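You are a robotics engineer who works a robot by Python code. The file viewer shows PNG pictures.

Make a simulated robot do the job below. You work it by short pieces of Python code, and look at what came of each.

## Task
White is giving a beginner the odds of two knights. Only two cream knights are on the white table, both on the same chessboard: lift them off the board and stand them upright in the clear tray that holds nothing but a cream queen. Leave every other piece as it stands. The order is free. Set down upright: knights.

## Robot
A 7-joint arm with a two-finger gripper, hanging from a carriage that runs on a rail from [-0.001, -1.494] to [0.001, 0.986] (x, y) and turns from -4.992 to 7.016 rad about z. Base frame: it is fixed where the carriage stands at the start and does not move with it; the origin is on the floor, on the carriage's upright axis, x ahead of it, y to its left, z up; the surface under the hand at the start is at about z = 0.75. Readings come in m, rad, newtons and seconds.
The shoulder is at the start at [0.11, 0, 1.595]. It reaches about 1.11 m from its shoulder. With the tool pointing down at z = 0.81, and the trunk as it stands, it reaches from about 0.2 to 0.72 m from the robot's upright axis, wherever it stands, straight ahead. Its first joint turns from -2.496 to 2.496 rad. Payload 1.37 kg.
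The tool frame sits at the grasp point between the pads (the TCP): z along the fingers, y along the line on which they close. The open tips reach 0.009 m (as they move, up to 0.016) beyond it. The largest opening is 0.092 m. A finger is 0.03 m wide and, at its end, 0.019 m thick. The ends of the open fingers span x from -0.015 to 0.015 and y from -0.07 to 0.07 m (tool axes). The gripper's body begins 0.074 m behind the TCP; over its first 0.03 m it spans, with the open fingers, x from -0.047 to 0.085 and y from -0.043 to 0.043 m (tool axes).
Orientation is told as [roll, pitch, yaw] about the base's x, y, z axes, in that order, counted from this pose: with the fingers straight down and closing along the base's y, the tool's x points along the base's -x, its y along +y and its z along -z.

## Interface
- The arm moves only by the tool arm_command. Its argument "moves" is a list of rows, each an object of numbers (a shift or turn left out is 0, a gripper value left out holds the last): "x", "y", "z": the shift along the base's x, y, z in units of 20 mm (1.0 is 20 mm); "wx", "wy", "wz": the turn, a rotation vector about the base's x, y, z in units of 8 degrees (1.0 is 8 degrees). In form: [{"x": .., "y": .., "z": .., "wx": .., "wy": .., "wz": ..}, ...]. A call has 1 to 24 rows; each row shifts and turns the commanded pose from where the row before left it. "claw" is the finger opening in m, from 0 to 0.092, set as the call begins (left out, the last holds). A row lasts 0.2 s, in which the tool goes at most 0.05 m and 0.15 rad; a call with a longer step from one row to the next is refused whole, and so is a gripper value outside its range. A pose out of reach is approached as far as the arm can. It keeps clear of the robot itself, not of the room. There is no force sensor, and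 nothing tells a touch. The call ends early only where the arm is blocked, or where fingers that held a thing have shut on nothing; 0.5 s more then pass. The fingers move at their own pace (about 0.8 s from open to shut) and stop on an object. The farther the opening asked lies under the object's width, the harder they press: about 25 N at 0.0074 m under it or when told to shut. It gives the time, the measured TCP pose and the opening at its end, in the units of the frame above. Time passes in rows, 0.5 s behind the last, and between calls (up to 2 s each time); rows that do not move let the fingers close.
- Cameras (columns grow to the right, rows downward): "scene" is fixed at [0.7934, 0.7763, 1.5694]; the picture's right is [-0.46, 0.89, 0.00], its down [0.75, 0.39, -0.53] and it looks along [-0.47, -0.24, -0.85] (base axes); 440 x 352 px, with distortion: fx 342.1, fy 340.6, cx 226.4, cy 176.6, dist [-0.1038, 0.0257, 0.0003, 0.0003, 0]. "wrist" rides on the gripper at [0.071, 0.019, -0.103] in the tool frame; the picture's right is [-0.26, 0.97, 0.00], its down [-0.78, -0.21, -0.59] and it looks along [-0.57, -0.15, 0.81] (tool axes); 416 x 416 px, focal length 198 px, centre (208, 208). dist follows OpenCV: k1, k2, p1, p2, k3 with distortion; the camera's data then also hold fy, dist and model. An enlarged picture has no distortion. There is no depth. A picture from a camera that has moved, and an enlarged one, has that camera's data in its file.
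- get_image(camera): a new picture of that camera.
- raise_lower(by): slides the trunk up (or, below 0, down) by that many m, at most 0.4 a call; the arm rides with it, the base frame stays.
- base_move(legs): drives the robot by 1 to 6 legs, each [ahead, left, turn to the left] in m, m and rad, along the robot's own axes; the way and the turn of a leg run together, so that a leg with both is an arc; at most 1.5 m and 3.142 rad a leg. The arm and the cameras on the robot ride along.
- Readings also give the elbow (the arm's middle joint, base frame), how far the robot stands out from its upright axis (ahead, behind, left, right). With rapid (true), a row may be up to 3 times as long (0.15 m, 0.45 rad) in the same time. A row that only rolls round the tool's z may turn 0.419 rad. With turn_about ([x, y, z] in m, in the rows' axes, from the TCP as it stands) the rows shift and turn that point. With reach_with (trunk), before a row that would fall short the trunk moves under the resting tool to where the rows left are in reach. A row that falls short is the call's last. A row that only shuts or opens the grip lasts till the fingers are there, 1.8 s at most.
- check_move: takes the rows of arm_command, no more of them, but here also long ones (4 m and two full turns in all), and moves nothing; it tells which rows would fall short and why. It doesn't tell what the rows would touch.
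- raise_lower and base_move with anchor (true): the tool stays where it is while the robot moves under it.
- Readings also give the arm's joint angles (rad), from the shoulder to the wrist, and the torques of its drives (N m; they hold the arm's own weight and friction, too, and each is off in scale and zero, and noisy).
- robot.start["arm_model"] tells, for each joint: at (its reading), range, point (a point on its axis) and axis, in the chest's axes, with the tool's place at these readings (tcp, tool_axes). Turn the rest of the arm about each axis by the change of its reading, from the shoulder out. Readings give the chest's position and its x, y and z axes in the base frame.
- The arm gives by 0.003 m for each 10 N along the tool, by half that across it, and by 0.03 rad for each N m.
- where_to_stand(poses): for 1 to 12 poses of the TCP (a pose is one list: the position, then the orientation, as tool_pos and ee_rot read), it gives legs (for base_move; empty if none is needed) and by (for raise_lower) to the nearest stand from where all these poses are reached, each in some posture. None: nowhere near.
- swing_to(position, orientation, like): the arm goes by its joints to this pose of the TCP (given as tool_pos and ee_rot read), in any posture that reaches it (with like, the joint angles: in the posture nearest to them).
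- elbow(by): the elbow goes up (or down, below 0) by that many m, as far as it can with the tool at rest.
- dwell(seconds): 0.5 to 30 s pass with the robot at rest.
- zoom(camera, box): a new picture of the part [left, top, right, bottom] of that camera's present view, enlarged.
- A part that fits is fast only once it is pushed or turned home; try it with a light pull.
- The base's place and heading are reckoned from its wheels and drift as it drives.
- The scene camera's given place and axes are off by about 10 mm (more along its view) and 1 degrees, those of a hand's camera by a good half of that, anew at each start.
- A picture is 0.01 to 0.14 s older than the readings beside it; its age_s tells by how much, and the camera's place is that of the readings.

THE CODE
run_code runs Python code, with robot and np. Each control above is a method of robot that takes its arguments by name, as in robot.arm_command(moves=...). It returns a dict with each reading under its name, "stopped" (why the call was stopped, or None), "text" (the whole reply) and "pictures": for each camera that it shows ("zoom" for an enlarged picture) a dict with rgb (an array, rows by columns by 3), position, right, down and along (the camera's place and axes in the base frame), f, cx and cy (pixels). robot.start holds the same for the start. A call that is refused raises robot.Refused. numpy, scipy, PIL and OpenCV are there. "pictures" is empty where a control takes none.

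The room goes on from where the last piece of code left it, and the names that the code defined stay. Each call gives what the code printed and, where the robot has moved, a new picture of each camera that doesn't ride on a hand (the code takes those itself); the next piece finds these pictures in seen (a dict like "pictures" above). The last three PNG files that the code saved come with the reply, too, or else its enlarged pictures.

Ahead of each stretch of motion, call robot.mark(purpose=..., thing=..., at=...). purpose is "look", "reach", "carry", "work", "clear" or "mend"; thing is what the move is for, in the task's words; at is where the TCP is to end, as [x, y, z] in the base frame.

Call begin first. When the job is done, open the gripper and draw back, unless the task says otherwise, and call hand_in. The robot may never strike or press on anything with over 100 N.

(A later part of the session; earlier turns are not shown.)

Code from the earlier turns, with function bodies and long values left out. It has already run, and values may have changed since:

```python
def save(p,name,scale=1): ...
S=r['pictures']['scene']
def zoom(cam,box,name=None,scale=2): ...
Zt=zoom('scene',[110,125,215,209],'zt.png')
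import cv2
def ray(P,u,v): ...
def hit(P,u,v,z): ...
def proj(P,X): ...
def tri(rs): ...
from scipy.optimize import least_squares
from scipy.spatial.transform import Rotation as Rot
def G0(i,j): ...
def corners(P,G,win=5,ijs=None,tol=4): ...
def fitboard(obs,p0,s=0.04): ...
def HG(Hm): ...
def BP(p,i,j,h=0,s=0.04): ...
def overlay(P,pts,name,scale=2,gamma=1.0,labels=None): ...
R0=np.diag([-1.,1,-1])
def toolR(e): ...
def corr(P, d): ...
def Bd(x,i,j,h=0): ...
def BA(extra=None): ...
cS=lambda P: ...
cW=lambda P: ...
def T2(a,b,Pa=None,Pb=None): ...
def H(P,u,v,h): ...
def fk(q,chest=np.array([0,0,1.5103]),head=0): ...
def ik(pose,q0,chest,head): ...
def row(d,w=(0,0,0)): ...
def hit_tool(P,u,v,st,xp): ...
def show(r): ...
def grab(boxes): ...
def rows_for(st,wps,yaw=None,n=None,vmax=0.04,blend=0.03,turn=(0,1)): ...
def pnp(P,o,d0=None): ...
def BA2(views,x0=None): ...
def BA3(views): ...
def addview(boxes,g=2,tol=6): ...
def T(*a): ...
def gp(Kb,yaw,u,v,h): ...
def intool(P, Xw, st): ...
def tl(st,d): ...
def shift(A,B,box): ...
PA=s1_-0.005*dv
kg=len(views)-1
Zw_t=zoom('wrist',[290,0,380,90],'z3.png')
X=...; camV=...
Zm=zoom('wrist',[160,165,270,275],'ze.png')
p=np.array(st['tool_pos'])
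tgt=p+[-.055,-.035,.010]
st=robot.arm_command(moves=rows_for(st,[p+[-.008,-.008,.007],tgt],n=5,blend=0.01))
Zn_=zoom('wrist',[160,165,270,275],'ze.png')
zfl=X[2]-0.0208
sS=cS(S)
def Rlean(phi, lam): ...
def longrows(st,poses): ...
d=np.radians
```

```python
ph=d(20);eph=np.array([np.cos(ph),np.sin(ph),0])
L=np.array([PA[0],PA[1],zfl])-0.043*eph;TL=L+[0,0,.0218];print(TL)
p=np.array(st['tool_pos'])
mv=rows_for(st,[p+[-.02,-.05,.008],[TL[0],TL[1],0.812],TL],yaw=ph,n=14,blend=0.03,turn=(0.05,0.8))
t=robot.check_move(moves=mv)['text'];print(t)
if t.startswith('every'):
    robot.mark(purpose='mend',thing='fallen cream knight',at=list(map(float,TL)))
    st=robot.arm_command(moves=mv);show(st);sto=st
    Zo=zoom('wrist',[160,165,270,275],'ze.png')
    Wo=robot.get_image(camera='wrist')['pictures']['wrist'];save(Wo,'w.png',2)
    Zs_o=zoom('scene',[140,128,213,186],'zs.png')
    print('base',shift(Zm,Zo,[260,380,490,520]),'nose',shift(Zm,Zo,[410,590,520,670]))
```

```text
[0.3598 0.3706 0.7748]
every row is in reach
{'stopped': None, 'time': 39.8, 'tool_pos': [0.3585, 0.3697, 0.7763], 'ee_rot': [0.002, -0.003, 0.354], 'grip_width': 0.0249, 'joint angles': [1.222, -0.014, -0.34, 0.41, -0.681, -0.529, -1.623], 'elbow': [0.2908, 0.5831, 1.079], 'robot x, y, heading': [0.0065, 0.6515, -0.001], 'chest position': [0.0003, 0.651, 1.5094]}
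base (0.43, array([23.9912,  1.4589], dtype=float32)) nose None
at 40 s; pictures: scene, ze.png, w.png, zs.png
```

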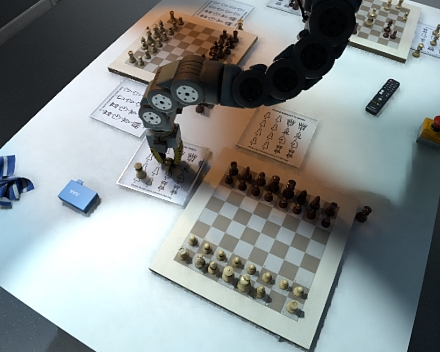

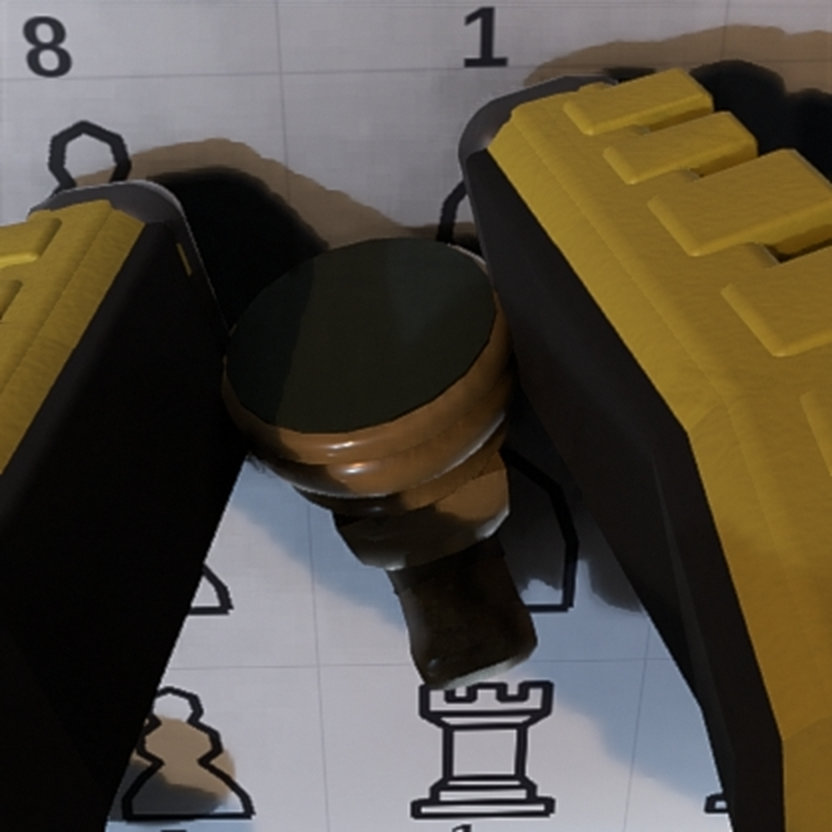

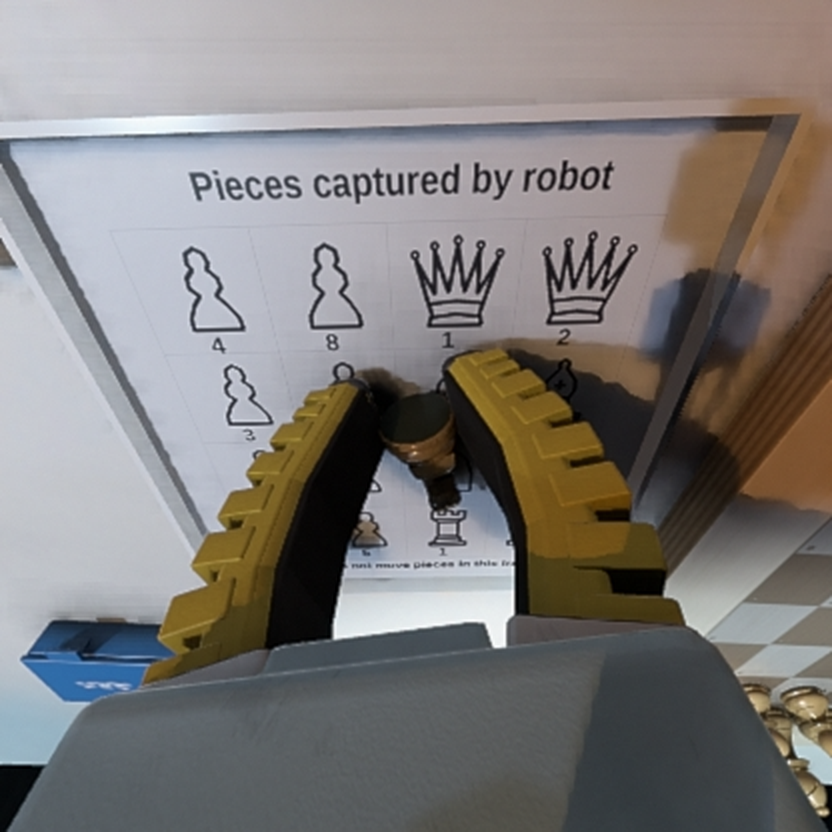

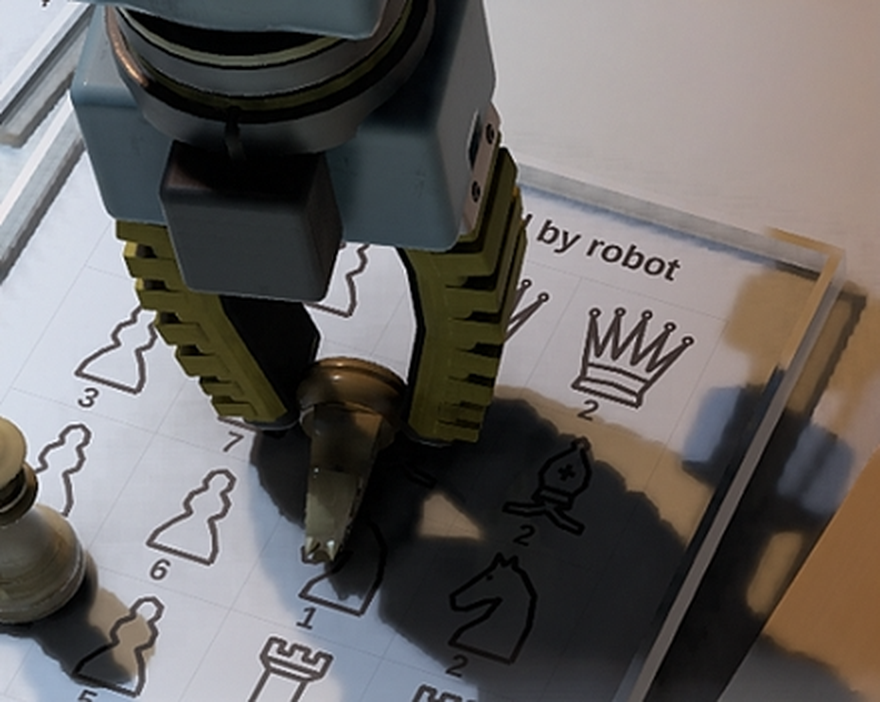

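```python
def rows_pose(st,poses,n):
    """smooth rows through poses [(p,R),...], equal weight on way and turn"""
    P=[np.array(st['tool_pos'])]+[np.array(p,float) for p,_ in poses];Rs=[toolR(st['ee_rot'])]+[R for _,R in poses]
    from scipy.spatial.transform import Slerp
    w=[max(np.linalg.norm(P[k+1]-P[k])/0.05,np.linalg.norm(Rot.from_matrix(Rs[k+1]@Rs[k].T).as_rotvec())/0.15,1e-3) for k in range(len(P)-1)]
    Lc=np.r_[0,np.cumsum(w)];sl=Slerp(Lc,Rot.from_matrix(Rs))
    v=np.minimum(1,np.minimum(np.arange(n)+.7,n-np.arange(n)-.3)/2.5);s=np.r_[0,np.cumsum(v)];s=np.clip(s/s[-1]*Lc[-1],0,Lc[-1])
    Q=np.stack([np.interp(s,Lc,np.array(P)[:,k]) for k in range(3)],1);RR=sl(s)
    return [row(Q[k+1]-Q[k],(RR[k+1]*RR[k].inv()).as_rotvec()) for k in range(n)]
for n,a,b in [('8',(464,247),(48,48)),('q1',(562,278),(486,38))]: print(n,T((cS(Zt),*a),(cW(Zo),*b)))
st=robot.arm_command(moves=[row([0,0,-.002])]);show(st);stp=st
Zp=zoom('wrist',[160,165,270,275]);Zs_p=zoom('scene',[140,128,213,186])
print('base',shift(Zo,Zp,[260,380,490,520]),'nose',shift(Zo,Zp,[400,520,520,640]))
# rim (a=2) is at tool x=-3 ; pad end (12,8) goes to a=30
Rt=toolR(st['ee_rot']);ph=st['ee_rot'][2];eph=np.array([np.cos(ph),np.sin(ph),0])
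A0=np.array(st['tool_pos'])+eph*0.0015;A0[2]=zfl
lam=d(24);Rp=Rlean(ph,lam)
Gp=A0+eph*0.030-Rp@np.array([.012,0,.008]);Gp[2]=zfl+0.0228;print(Gp)
mv=[row([0,0,0])]*2+rows_pose(st,[(Gp,Rp)],7)
t=robot.check_move(moves=mv)['text'];print(t)
if t.startswith('every'):
    robot.mark(purpose='mend',thing='fallen cream knight',at=list(map(float,Gp)))
    st=robot.arm_command(moves=[row([0,0,0])],claw=0.035)
    st=robot.arm_command(moves=mv[2:]);show(st);stq=st
    Zq_=zoom('wrist',[125,100,285,260],'ze.png')
    Zs_q=zoom('scene',[130,135,203,193],'zs.png')
```

```text
8 (array([-270.3, -200.6,  -19.9]), array([0.15, 0.15]))
q1 (array([-274.9, -161.9,  -20.3]), array([0.25, 0.25]))
{'stopped': None, 'time': 40.3, 'tool_pos': [0.3588, 0.3701, 0.775], 'ee_rot': [0.002, -0.004, 0.354], 'grip_width': 0.0257, 'joint angles': [1.225, -0.014, -0.34, 0.41, -0.675, -0.527, -1.625], 'elbow': [0.2937, 0.5832, 1.0777], 'robot x, y, heading': [0.0065, 0.6515, -0.001], 'chest position': [0.0006, 0.6511, 1.5094]}
base (0.973, array([-0.1952,  3.5641], dtype=float32)) nose (0.981, array([0.2232, 3.7041], dtype=float32))
[0.4017 0.3859 0.7758]
every row is in reach
{'stopped': None, 'time': 42.7, 'tool_pos': [0.4015, 0.3862, 0.7719], 'ee_rot': [-0.001, 0.422, 0.353], 'grip_width': 0.0361, 'joint angles': [0.991, 0.077, -0.323, 0.281, -1.004, -0.546, -1.066], 'elbow': [0.354, 0.5797, 1.0852], 'robot x, y, heading': [0.0065, 0.6515, -0.001], 'chest position': [0.0003, 0.6509, 1.5092]}
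at 43 s; pictures: scene, ze.png, zs.png
```

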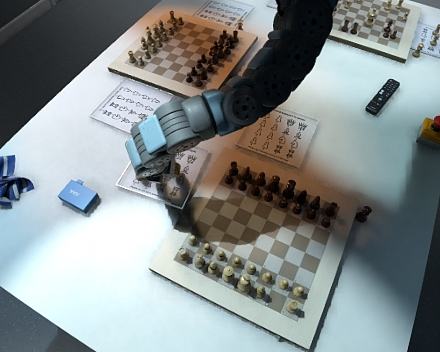

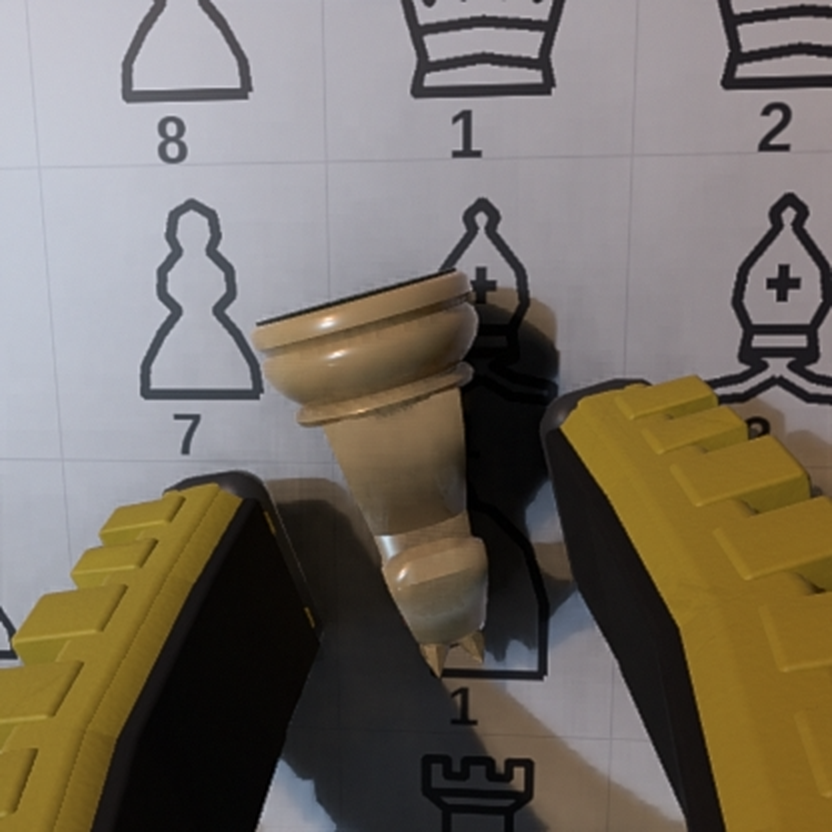

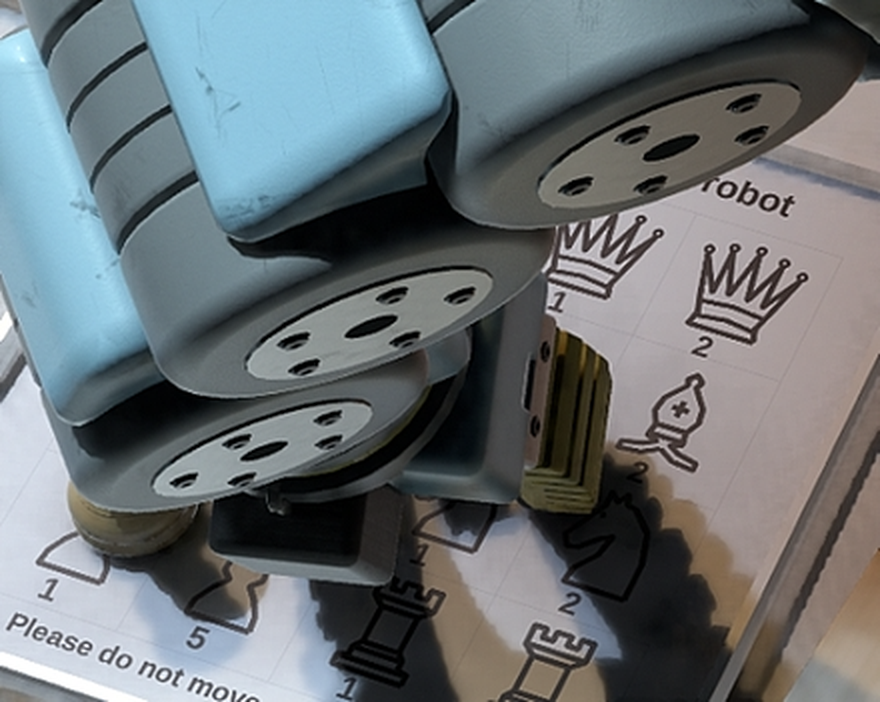

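```python
# top-down map of the tray's print from the first scene zoom; match wrist pictures to it to get the true camera pose
def ortho(P,x0=0.27,x1=0.50,y0=0.26,y1=0.49,res=0.0004,z=None):
    xs=np.arange(x0,x1,res);ys=np.arange(y0,y1,res);G=np.stack(np.meshgrid(xs,ys,indexing='ij')+[np.full((len(xs),len(ys)),zfl if z is None else z)],-1) if isinstance(np.meshgrid(xs,ys),list) else np.stack(list(np.meshgrid(xs,ys,indexing='ij'))+[np.full((len(xs),len(ys)),zfl if z is None else z)],-1)
    uv=(proj(P,G)-.5).astype(np.float32);g=cv2.cvtColor(np.asarray(P['rgb']).astype(np.uint8),cv2.COLOR_RGB2GRAY).astype(np.float32)
    uv[(G-P['position'])@P['along']<0.01]=-10
    return cv2.remap(g,uv[...,0],uv[...,1],cv2.INTER_LINEAR),G
def hp(a): a=np.log(a+10);return cv2.GaussianBlur(a,(0,0),1.0)-cv2.GaussianBlur(a,(0,0),4)
Om,Gm=ortho(cS(Zt));Om=hp(Om)
def traypnp(P,thr=0.75):
    Q=cW(P);O=hp(ortho(Q)[0]);Xs=[];us=[]
    for i in range(50,Om.shape[0]-50,25):
        for j in range(50,Om.shape[1]-50,25):
            g=Gm[i,j];loc=Rot.from_euler('z',-0.125).apply(g-[0.383,0.369,zfl])
            if max(abs(loc[0]),abs(loc[1]))>0.08: continue
            t=Om[i-22:i+23,j-22:j+23]
            if t.std()<0.06: continue
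            m=cv2.matchTemplate(O[i-45:i+46,j-45:j+46],t,cv2.TM_CCOEFF_NORMED);a,b=np.unravel_index(np.argmax(m),m.shape)
            if m[a,b]<thr or a in(0,46) or b in(0,46): continue
            sa=0.5*(m[a-1,b]-m[a+1,b])/(m[a-1,b]-2*m[a,b]+m[a+1,b]);sb=0.5*(m[a,b-1]-m[a,b+1])/(m[a,b-1]-2*m[a,b]+m[a,b+1])
            Xs.append(g);us.append(proj(Q,g+np.array([a+sa-23,b+sb-23,0])*0.0004))
    Xs=np.array(Xs);us=np.array(us)
    f=least_squares(lambda dd:np.r_[((proj(corr(P,X[11:17]+dd),Xs)-us)/0.7).ravel(),dd/([.003]*3+[.003]*3)],np.zeros(6),loss='soft_l1',x_scale=.01)
    print('tray pnp',len(Xs),f.fun[:-6].std()*.7,f.x);return X[11:17]+f.x
Wq=robot.get_image(camera='wrist')['pictures']['wrist'];save(Wq,'w.png',2)
def toolpt(P,dq,st,pt):
    Q=cW(P);Pc=corr(P,dq);Y=np.array(st['tool_pos'])+toolR(st['ee_rot'])@(np.array(pt)/1000)
    Rc=np.stack([Pc['right'],Pc['down'],Pc['along']],1);Rq=np.stack([Q['right'],Q['down'],Q['along']],1)
    return Rc@Rq.T@(Y-Q['position'])+Pc['position']
do=traypnp(Wo);print('TCP at lay-down',toolpt(Wo,do,sto,[0,0,0])-[0,0,zfl],sto['tool_pos'])
dq=traypnp(Wq);wq=corr(Zq_,dq)
bL=hit(wq,256/2,323/2,zfl+.0137);bR=hit(wq,457/2,268/2,zfl+.0137);ear=(hit(wq,441/2,680/2,zfl+.013)+hit(wq,481/2,664/2,zfl+.013))/2
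A0=(bL+bR)/2;ea=(ear-A0);print(np.linalg.norm(ea),np.degrees(np.arctan2(ea[1],ea[0])));ea[2]=0;ea/=np.linalg.norm(ea);ev=np.cross([0,0,1],ea)
for pt in([0,0,0],[12,0,8],[-12,0,8],[-12,0,15]):
    w=toolpt(Wq,dq,st,pt);print(pt,w,'a,v,height',np.round([(w-A0)@ea*1000,(w-A0)@ev*1000,(w[2]-zfl)*1000],1))
```

```text
tray pnp 78 0.0917788679099661 [ 0.0005 -0.0004 -0.0012  0.0004 -0.0005  0.0007]
TCP at lay-down [0.3574 0.3701 0.024 ] [0.3585, 0.3697, 0.7763]
tray pnp 111 0.1181651318892991 [-0.0018 -0.0068 -0.001  -0.0003  0.0015 -0.0022]
0.04980959450709755 22.304924518657664
[0, 0, 0] [0.3949 0.3838 0.7715] a,v,height [37.  -1.1 18.5]
[12, 0, 8] [0.3816 0.3788 0.7691] a,v,height [22.8 -0.6 16.1]
[-12, 0, 8] [0.4021 0.3865 0.7593] a,v,height [44.7 -1.4  6.3]
[-12, 0, 15] [0.3994 0.3855 0.7529] a,v,height [41.8 -1.3 -0.1]
at 43 s; pictures: w.png
```

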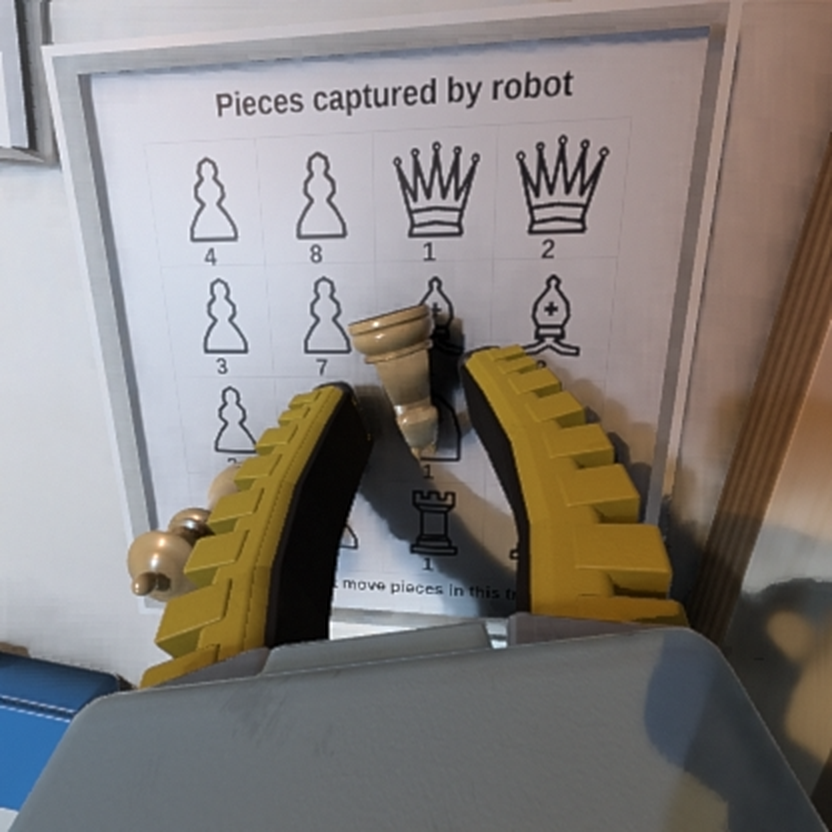

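```python
dlt=ea*0.005+ev*0.001+[0,0,0.0045]
st=robot.arm_command(moves=[row(dlt*.6+[0,0,.001],[0,0,d(1.2)]),row(dlt*.4-[0,0,.001],[0,0,d(.8)])],claw=0.022);show(st);str_=st
Wr=robot.get_image(camera='wrist')['pictures']['wrist'];Zr=zoom('wrist',[125,100,285,260],'ze.png')
dr=traypnp(Wr)
def report(P,dq,st):
    for pt in([0,0,0],[12,0,8],[-12,0,8],[-12,0,15]):
        w=toolpt(P,dq,st,pt);print(pt,w,'a,v,height',np.round([(w-A0)@ea*1000,(w-A0)@ev*1000,(w[2]-zfl)*1000],1))
report(Wr,dr,st)
```

```text
{'stopped': None, 'time': 43.5, 'tool_pos': [0.4056, 0.3885, 0.7777], 'ee_rot': [-0.001, 0.423, 0.386], 'grip_width': 0.0233, 'joint angles': [0.97, 0.075, -0.326, 0.286, -1.016, -0.548, -1.094], 'elbow': [0.3543, 0.5829, 1.0837], 'robot x, y, heading': [0.0065, 0.6515, -0.001], 'chest position': [0.0003, 0.651, 1.5092]}
tray pnp 110 0.907746456224232 [ 0.0001 -0.0084 -0.0013  0.0009  0.0014 -0.0018]
[0, 0, 0] [0.3971 0.3875 0.777 ] a,v,height [40.4  1.5 24. ]
[12, 0, 8] [0.3839 0.3821 0.7747] a,v,height [26.2  1.5 21.6]
[-12, 0, 8] [0.4042 0.3904 0.7648] a,v,height [48.1  1.5 11.8]
[-12, 0, 15] [0.4015 0.3893 0.7584] a,v,height [45.2  1.5  5.4]
at 43 s; pictures: scene, ze.png
```

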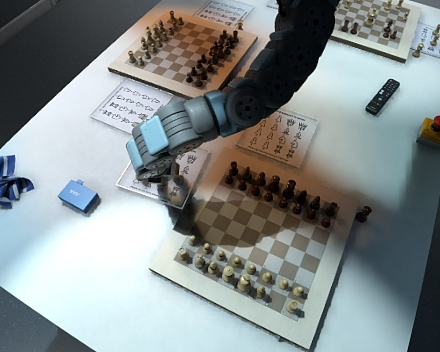

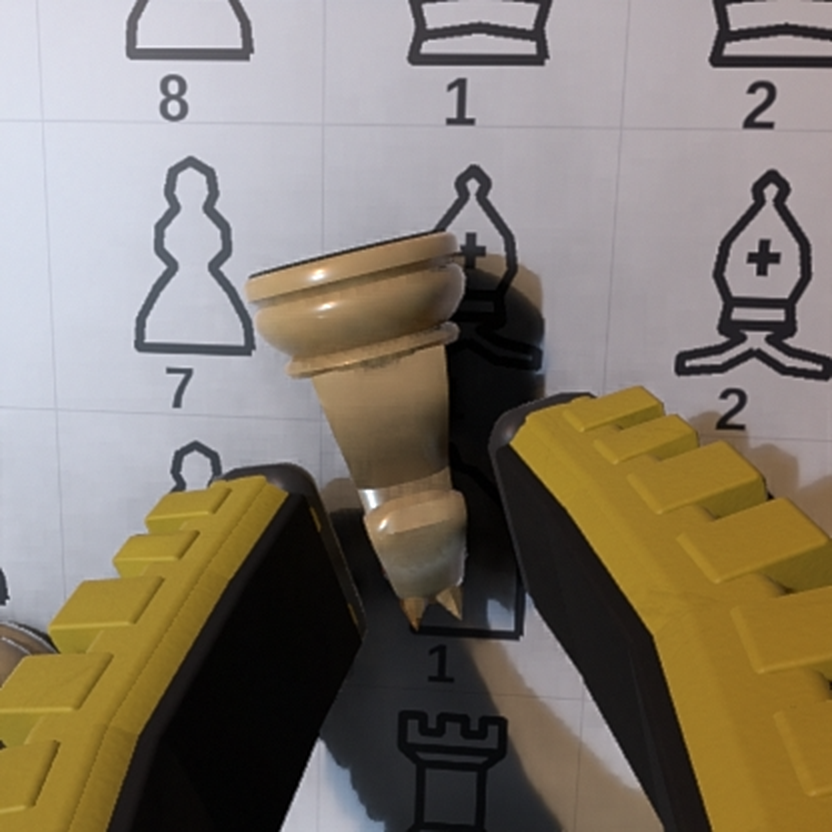

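```python
dlt=ea*0.004-ev*0.0013+[0,0,-0.0012]
st=robot.arm_command(moves=[row(dlt)]);show(st)
Ws=robot.get_image(camera='wrist')['pictures']['wrist'];ds=traypnp(Ws);report(Ws,ds,st)
Zs0=zoom('wrist',[150,130,260,240],'z0.png')
st=robot.arm_command(moves=[row([0,0,0])],claw=0.003);show(st);sts=st
Zs1=zoom('wrist',[150,130,260,240],'ze.png')
```

```text
{'stopped': None, 'time': 44.1, 'tool_pos': [0.4092, 0.3899, 0.7763], 'ee_rot': [-0.001, 0.423, 0.386], 'grip_width': 0.0233, 'joint angles': [0.972, 0.08, -0.326, 0.279, -1.011, -0.548, -1.077], 'elbow': [0.3572, 0.5823, 1.0837], 'robot x, y, heading': [0.0065, 0.6515, -0.001], 'chest position': [0.0003, 0.651, 1.5093]}
tray pnp 113 0.08187686077919028 [-0.0014 -0.0085 -0.0019  0.0015  0.0009 -0.0017]
[0, 0, 0] [0.4006 0.3874 0.7764] a,v,height [43.6  0.  23.3]
[12, 0, 8] [0.3874 0.382  0.7741] a,v,height [29.4  0.  21. ]
[-12, 0, 8] [0.4076 0.3902 0.7642] a,v,height [51.2  0.  11.1]
[-12, 0, 15] [0.405  0.3892 0.7578] a,v,height [48.3  0.   4.7]
{'stopped': None, 'time': 45.6, 'tool_pos': [0.4111, 0.389, 0.776], 'ee_rot': [-0.003, 0.427, 0.385], 'grip_width': 0.0085, 'joint angles': [0.97, 0.082, -0.325, 0.278, -1.011, -0.548, -1.072], 'elbow': [0.3574, 0.5799, 1.0885], 'robot x, y, heading': [0.0065, 0.6515, -0.001], 'chest position': [0.0004, 0.6509, 1.5093]}
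at 46 s; pictures: scene, z0.png, ze.png
```

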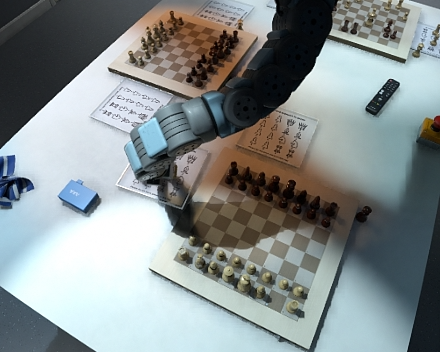

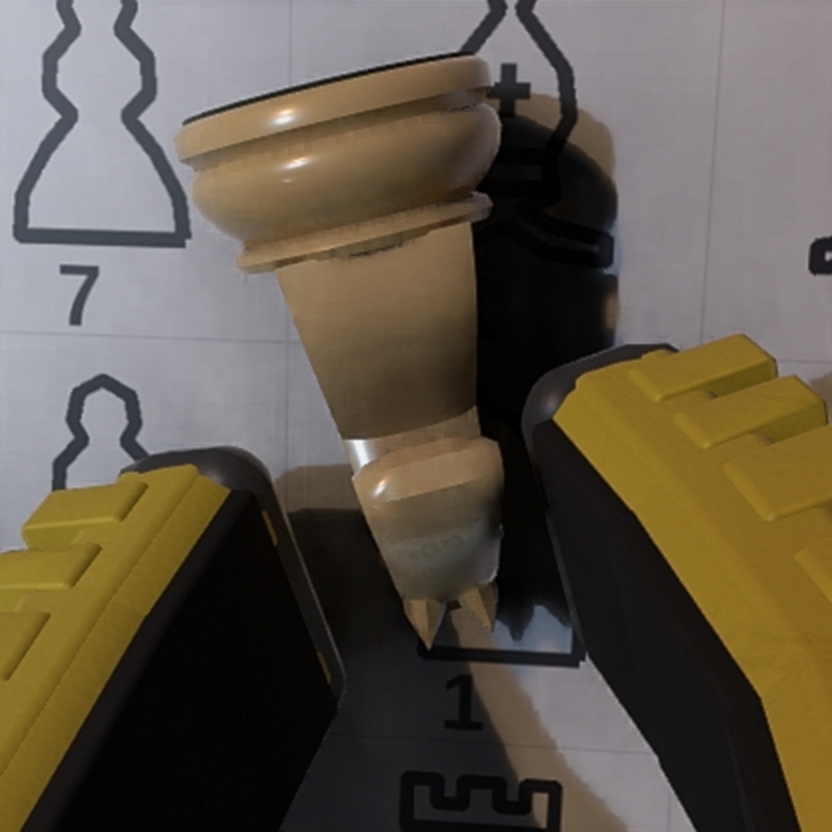

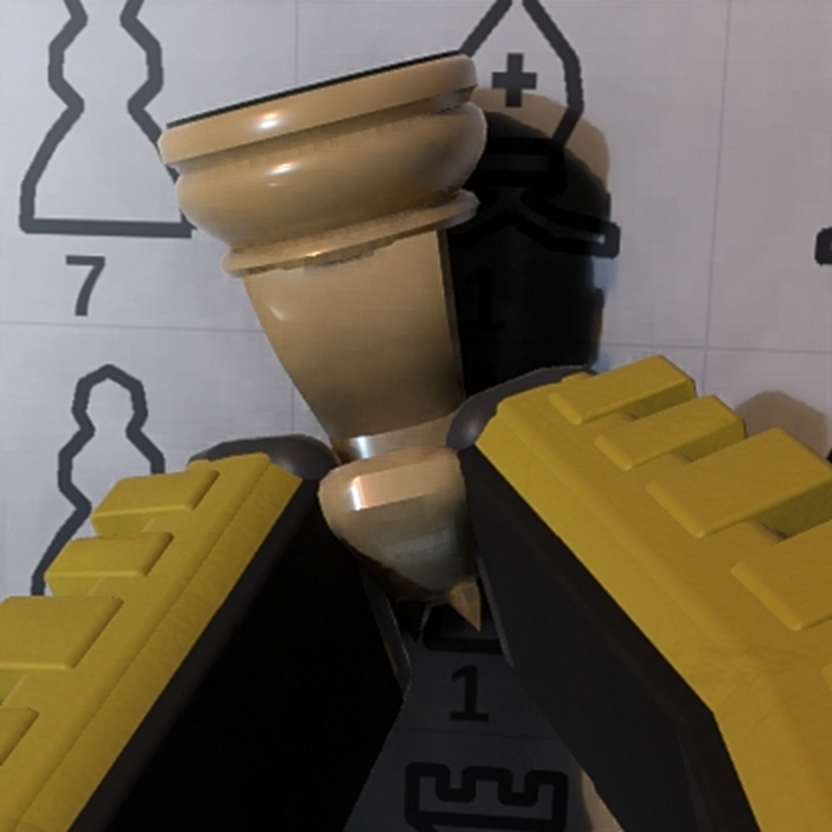

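```python
Ws=robot.get_image(camera='wrist')['pictures']['wrist'];ds=traypnp(Ws);report(Ws,ds,st)
Rt=toolR(st['ee_rot']);tcp_true=toolpt(Ws,ds,st,[0,0,0])
rim_t=Rt.T@(np.array([A0[0],A0[1],zfl])-tcp_true);print('rim in tool',rim_t)
ph=st['ee_rot'][2];eph=np.array([np.cos(ph),np.sin(ph),0])
def rim_rows(st,lam1,shift_,n,first=None):
    R=toolR(st['ee_rot']);rim=np.array(st['tool_pos'])+R@rim_t;lam0=st['ee_rot'][1];poses=[]
    for s in np.linspace(0,1,9)[1:]:
        Rk=Rlean(ph,lam0+(lam1-lam0)*s);sh=np.array(shift_)*s
        if first is not None: sh=sh+np.array(first)*min(1,s*4)
        poses.append((rim+sh-Rk@rim_t,Rk))
    return rows_pose(st,poses,n),poses[-1][0]
mv,end=rim_rows(st,d(4),eph*0.008,4,first=[0,0,.006])
robot.mark(purpose='mend',thing='fallen cream knight',at=[0.394,0.384,0.800])
st=robot.arm_command(moves=mv);show(st);stt=st
Zs2=zoom('wrist',[150,130,260,240],'ze.png')
Wt=robot.get_image(camera='wrist')['pictures']['wrist'];dt_=traypnp(Wt);print('rim',toolpt(Wt,dt_,st,rim_t*1000)-[0,0,zfl])
print('base',shift(Zs1,Zs2,[200,100,440,270]),'nose',shift(Zs1,Zs2,[335,420,450,540]))
Zs_t=zoom('scene',[130,135,203,193],'zs.png')
```

```text
tray pnp 117 0.07322392202453581 [-0.0009 -0.0076 -0.0016 -0.      0.0002 -0.0012]
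[0, 0, 0] [0.4035 0.387  0.776 ] a,v,height [46.2 -1.4 23. ]
[12, 0, 8] [0.3903 0.3816 0.7737] a,v,height [31.9 -1.4 20.7]
[-12, 0, 8] [0.4106 0.3899 0.7638] a,v,height [53.8 -1.4 10.7]
[-12, 0, 15] [0.4079 0.3888 0.7574] a,v,height [50.9 -1.5  4.3]
rim in tool [0.0325 0.0013 0.04  ]
{'stopped': None, 'time': 46.9, 'tool_pos': [0.4065, 0.3891, 0.7964], 'ee_rot': [-0.003, 0.07, 0.384], 'grip_width': 0.008, 'joint angles': [1.107, 0.009, -0.387, 0.391, -0.846, -0.532, -1.491], 'elbow': [0.3231, 0.5962, 1.099], 'robot x, y, heading': [0.0065, 0.6515, -0.001], 'chest position': [0.001, 0.6506, 1.51]}
tray pnp 113 0.09218508133336818 [-0.0022 -0.0051 -0.003   0.0004  0.0013 -0.0016]
rim [0.3677 0.3743 0.0055]
base (0.881, array([-0.4112,  0.1656], dtype=float32)) nose (0.842, array([ 1.0673, -0.4611], dtype=float32))
at 47 s; pictures: scene, ze.png, zs.png
```

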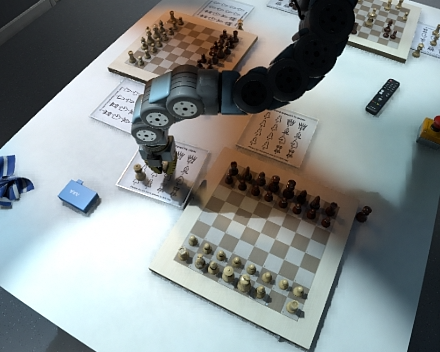

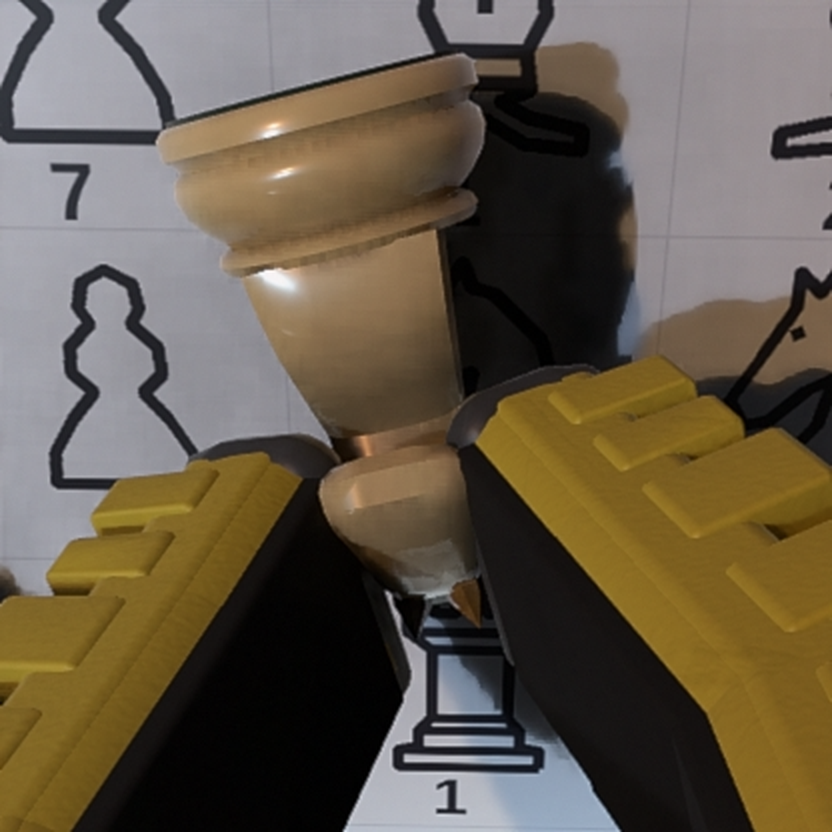

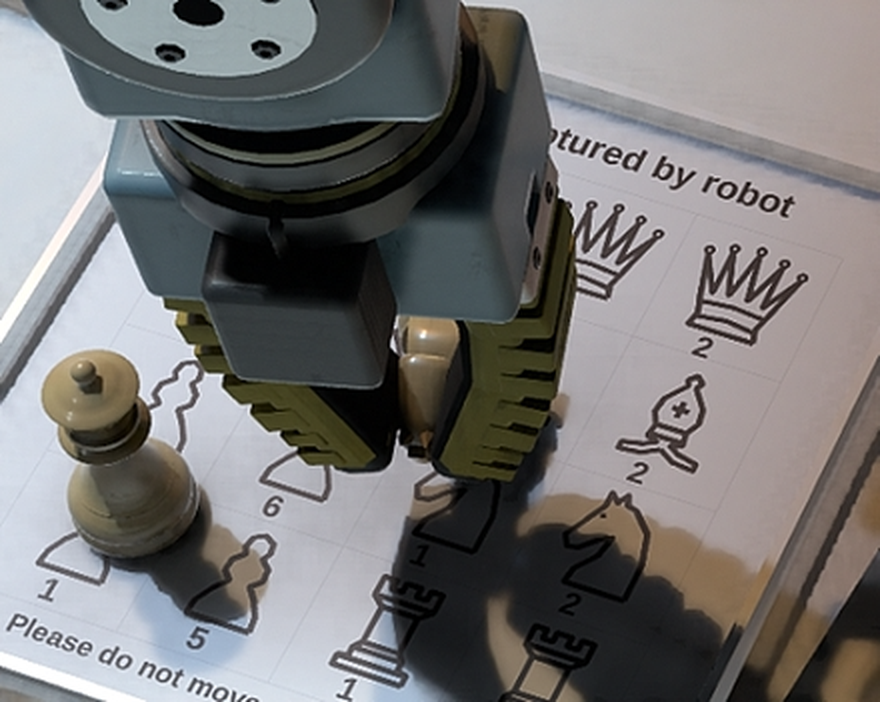

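```python
Rt=toolR(st['ee_rot'])
r1=Rt.T@ray(cW(Zs2),168/2,125/2)[1];r2=Rt.T@ray(cW(Zs2),448/2,51/2)[1];nn=np.cross(r1,r2);nn/=np.linalg.norm(nn);print('edge-on plane normal',nn,np.degrees(np.arctan2(abs(nn[0]),abs(nn[2]))))
e1=Rt.T@ray(cW(Zs2),158/2,148/2)[1];e2=Rt.T@ray(cW(Zs2),477/2,68/2)[1];ang=np.arccos(e1@e2);cdir=(e1+e2)/np.linalg.norm(e1+e2)
oc=Rt.T@(cW(Zs2)['position']-np.array(st['tool_pos']));print('rim centre in tool',oc+cdir*0.0138/np.sin(ang/2),oc)
mv,end=rim_rows(st,d(-48),eph*0.036+[0,0,.002],9)
t=robot.check_move(moves=mv)['text'];print(t,end)
if t.startswith('every'):
    st=robot.arm_command(moves=mv);show(st);stu=st
    Zs3=zoom('wrist',[150,130,260,240],'ze.png')
    Wu=robot.get_image(camera='wrist')['pictures']['wrist'];save(Wu,'w.png',2);du=traypnp(Wu);print('rim',toolpt(Wu,du,st,rim_t*1000)-[0,0,zfl],'cam',corr(Wu,du)['position']-[0,0,zfl])
    print('base',shift(Zs1,Zs3,[200,100,440,270]))
    Zs_u=zoom('scene',[135,125,208,183],'zs.png')
```

```text
edge-on plane normal [-0.9632 -0.0034 -0.2688] 74.4062059160261
rim centre in tool [0.0376 0.0001 0.0245] [ 0.0746  0.0202 -0.1018]
every row is in reach [0.3998 0.3863 0.8117]
{'stopped': None, 'time': 49.0, 'tool_pos': [0.4008, 0.3864, 0.8123], 'ee_rot': [0.006, -0.844, 0.384], 'grip_width': 0.008, 'joint angles': [1.868, -0.047, -0.363, 0.384, -0.056, -0.641, -2.166], 'elbow': [0.2433, 0.5258, 1.067], 'robot x, y, heading': [0.0065, 0.6515, -0.001], 'chest position': [0.0007, 0.6508, 1.5092]}
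tray pnp 91 0.19425529165906769 [-0.0002  0.0009 -0.0076 -0.0006  0.0014 -0.0007]
rim [0.4007 0.389  0.0102] cam [0.2707 0.355  0.0709]
base (0.71, array([-1.5933, -0.4731], dtype=float32))
at 49 s; pictures: scene, ze.png, w.png, zs.png
```

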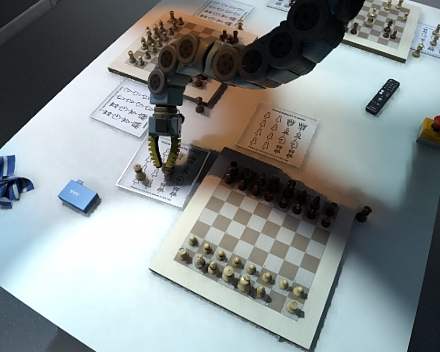

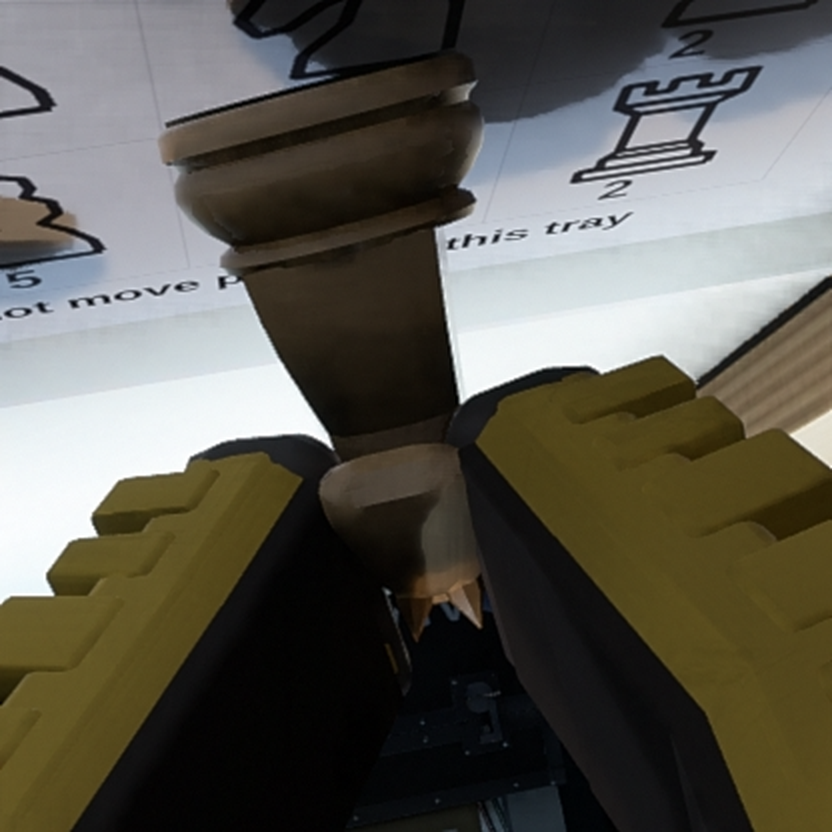

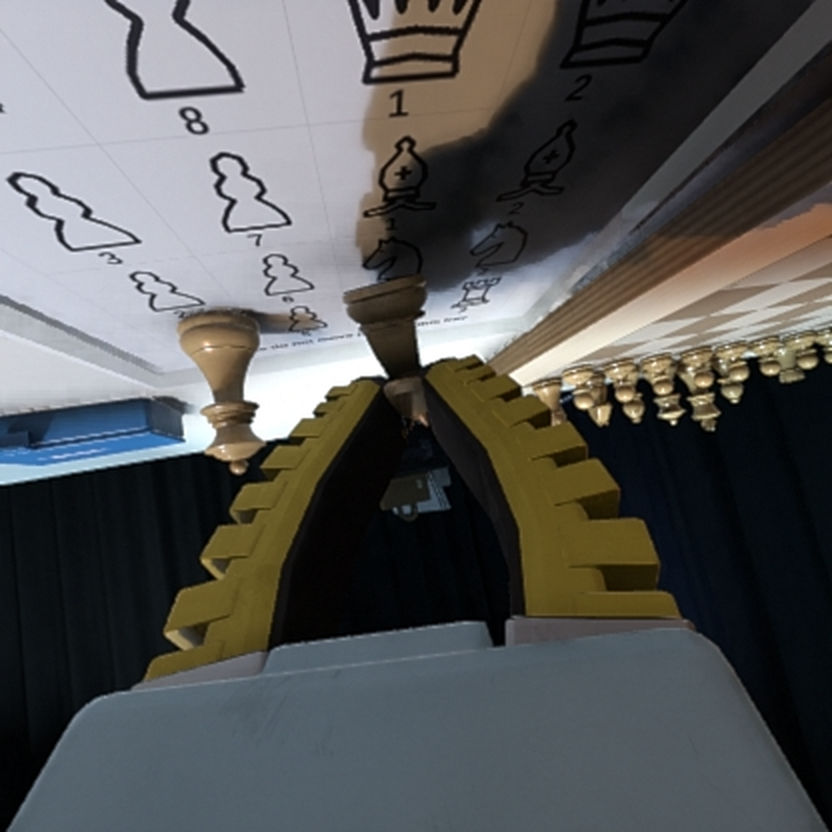

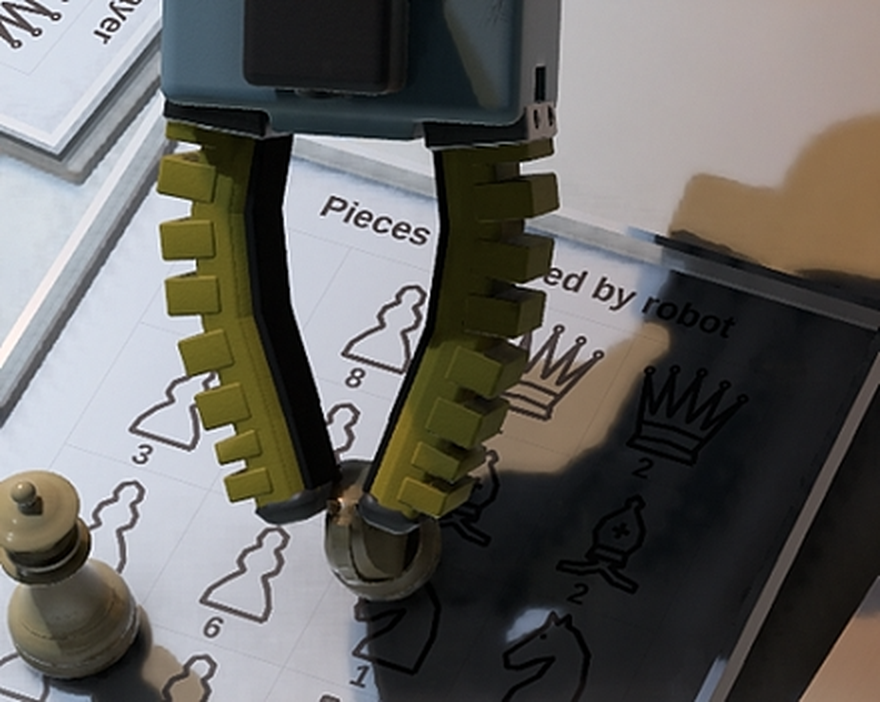

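```python
mv,end=rim_rows(st,d(-60),eph*0.012+[0,0,-.0098],6)
t=robot.check_move(moves=mv)['text'];print(t,end)
if t.startswith('every'):
    robot.mark(purpose='mend',thing='fallen cream knight',at=list(map(float,end)))
    st=robot.arm_command(moves=mv);show(st);stv=st
    Zs4=zoom('wrist',[140,105,260,225],'ze.png')
    Wv=robot.get_image(camera='wrist')['pictures']['wrist'];save(Wv,'w.png',2)
    Zs_v=zoom('scene',[135,130,208,188],'zs.png')
    dv_=traypnp(Wv,0.65);print('rim',toolpt(Wv,dv_,st,rim_t*1000)-[0,0,zfl],'cam',corr(Wv,dv_)['position']-[0,0,zfl])
```

```text
every row is in reach [0.4025 0.3873 0.7998]
{'stopped': None, 'time': 50.8, 'tool_pos': [0.4007, 0.3843, 0.8014], 'ee_rot': [-0.012, -1.042, 0.39], 'grip_width': 0.0108, 'joint angles': [2.077, -0.024, -0.318, 0.309, 0.12, -0.641, -2.251], 'elbow': [0.2053, 0.4996, 1.0478], 'robot x, y, heading': [0.0065, 0.6515, -0.001], 'chest position': [0.0007, 0.6504, 1.5093]}
tray pnp 85 0.6044363578204321 [-0.0004  0.0024 -0.0071  0.0007  0.0015 -0.0008]
rim [0.4103 0.3896 0.0017] cam [0.2696 0.3541 0.0366]
at 51 s; pictures: scene, ze.png, w.png, zs.png
```

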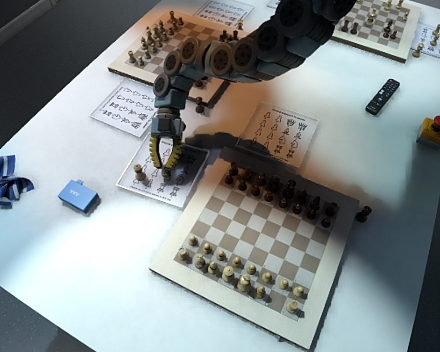

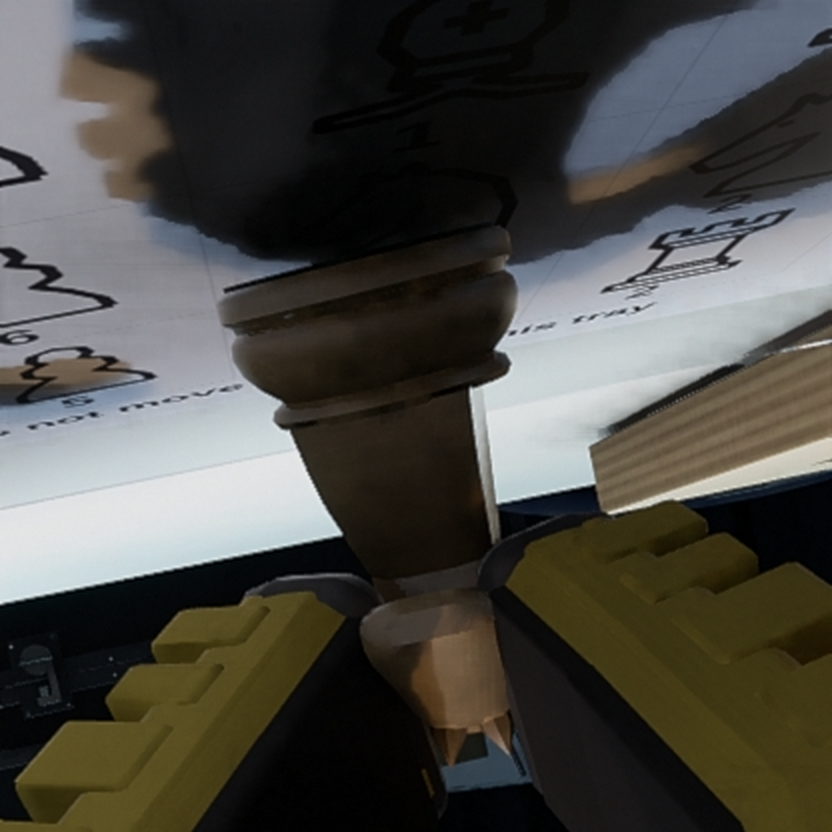

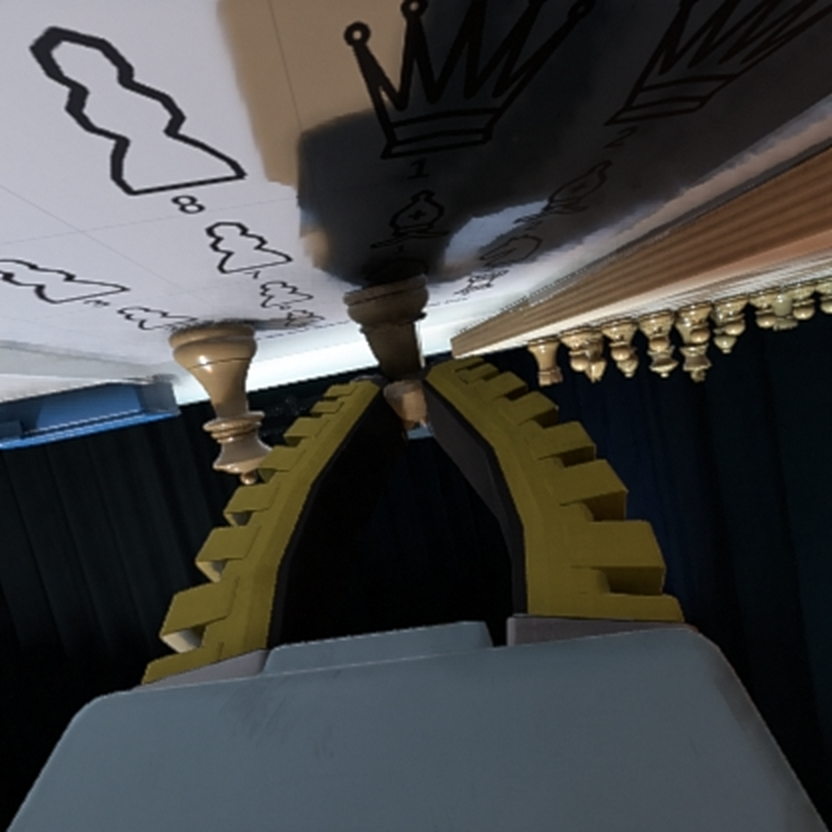

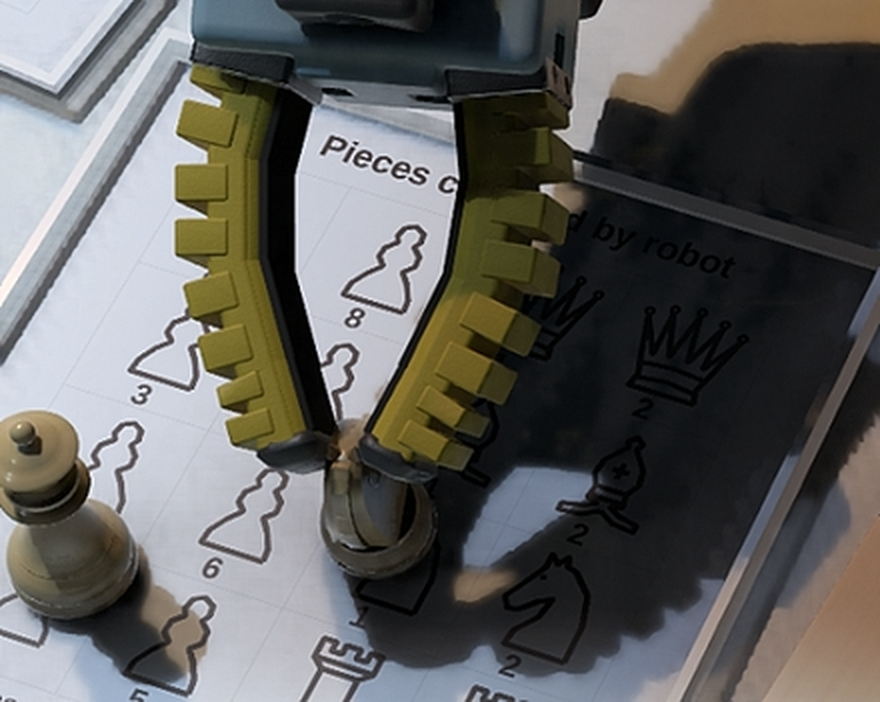

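```python
robot.mark(purpose='clear',thing='cream knight from g1',at=[0.385,0.38,0.86])
st=robot.arm_command(moves=[row([0,0,0])],claw=0.026);show(st);stw=st
Zs5=zoom('wrist',[140,105,260,225],'ze.png')
Zs_w=zoom('scene',[135,130,208,188],'zs.png')
Zk1n=zoom('scene',[165,228,238,286],'zk1.png')
```

```text
{'stopped': None, 'time': 51.4, 'tool_pos': [0.4024, 0.3857, 0.7996], 'ee_rot': [-0.012, -1.042, 0.39], 'grip_width': 0.0271, 'joint angles': [2.079, -0.024, -0.316, 0.305, 0.122, -0.635, -2.255], 'elbow': [0.207, 0.5005, 1.0475], 'robot x, y, heading': [0.0065, 0.6515, -0.001], 'chest position': [0.0007, 0.6508, 1.5091]}
at 51 s; pictures: scene, ze.png, zs.png, zk1.png
```

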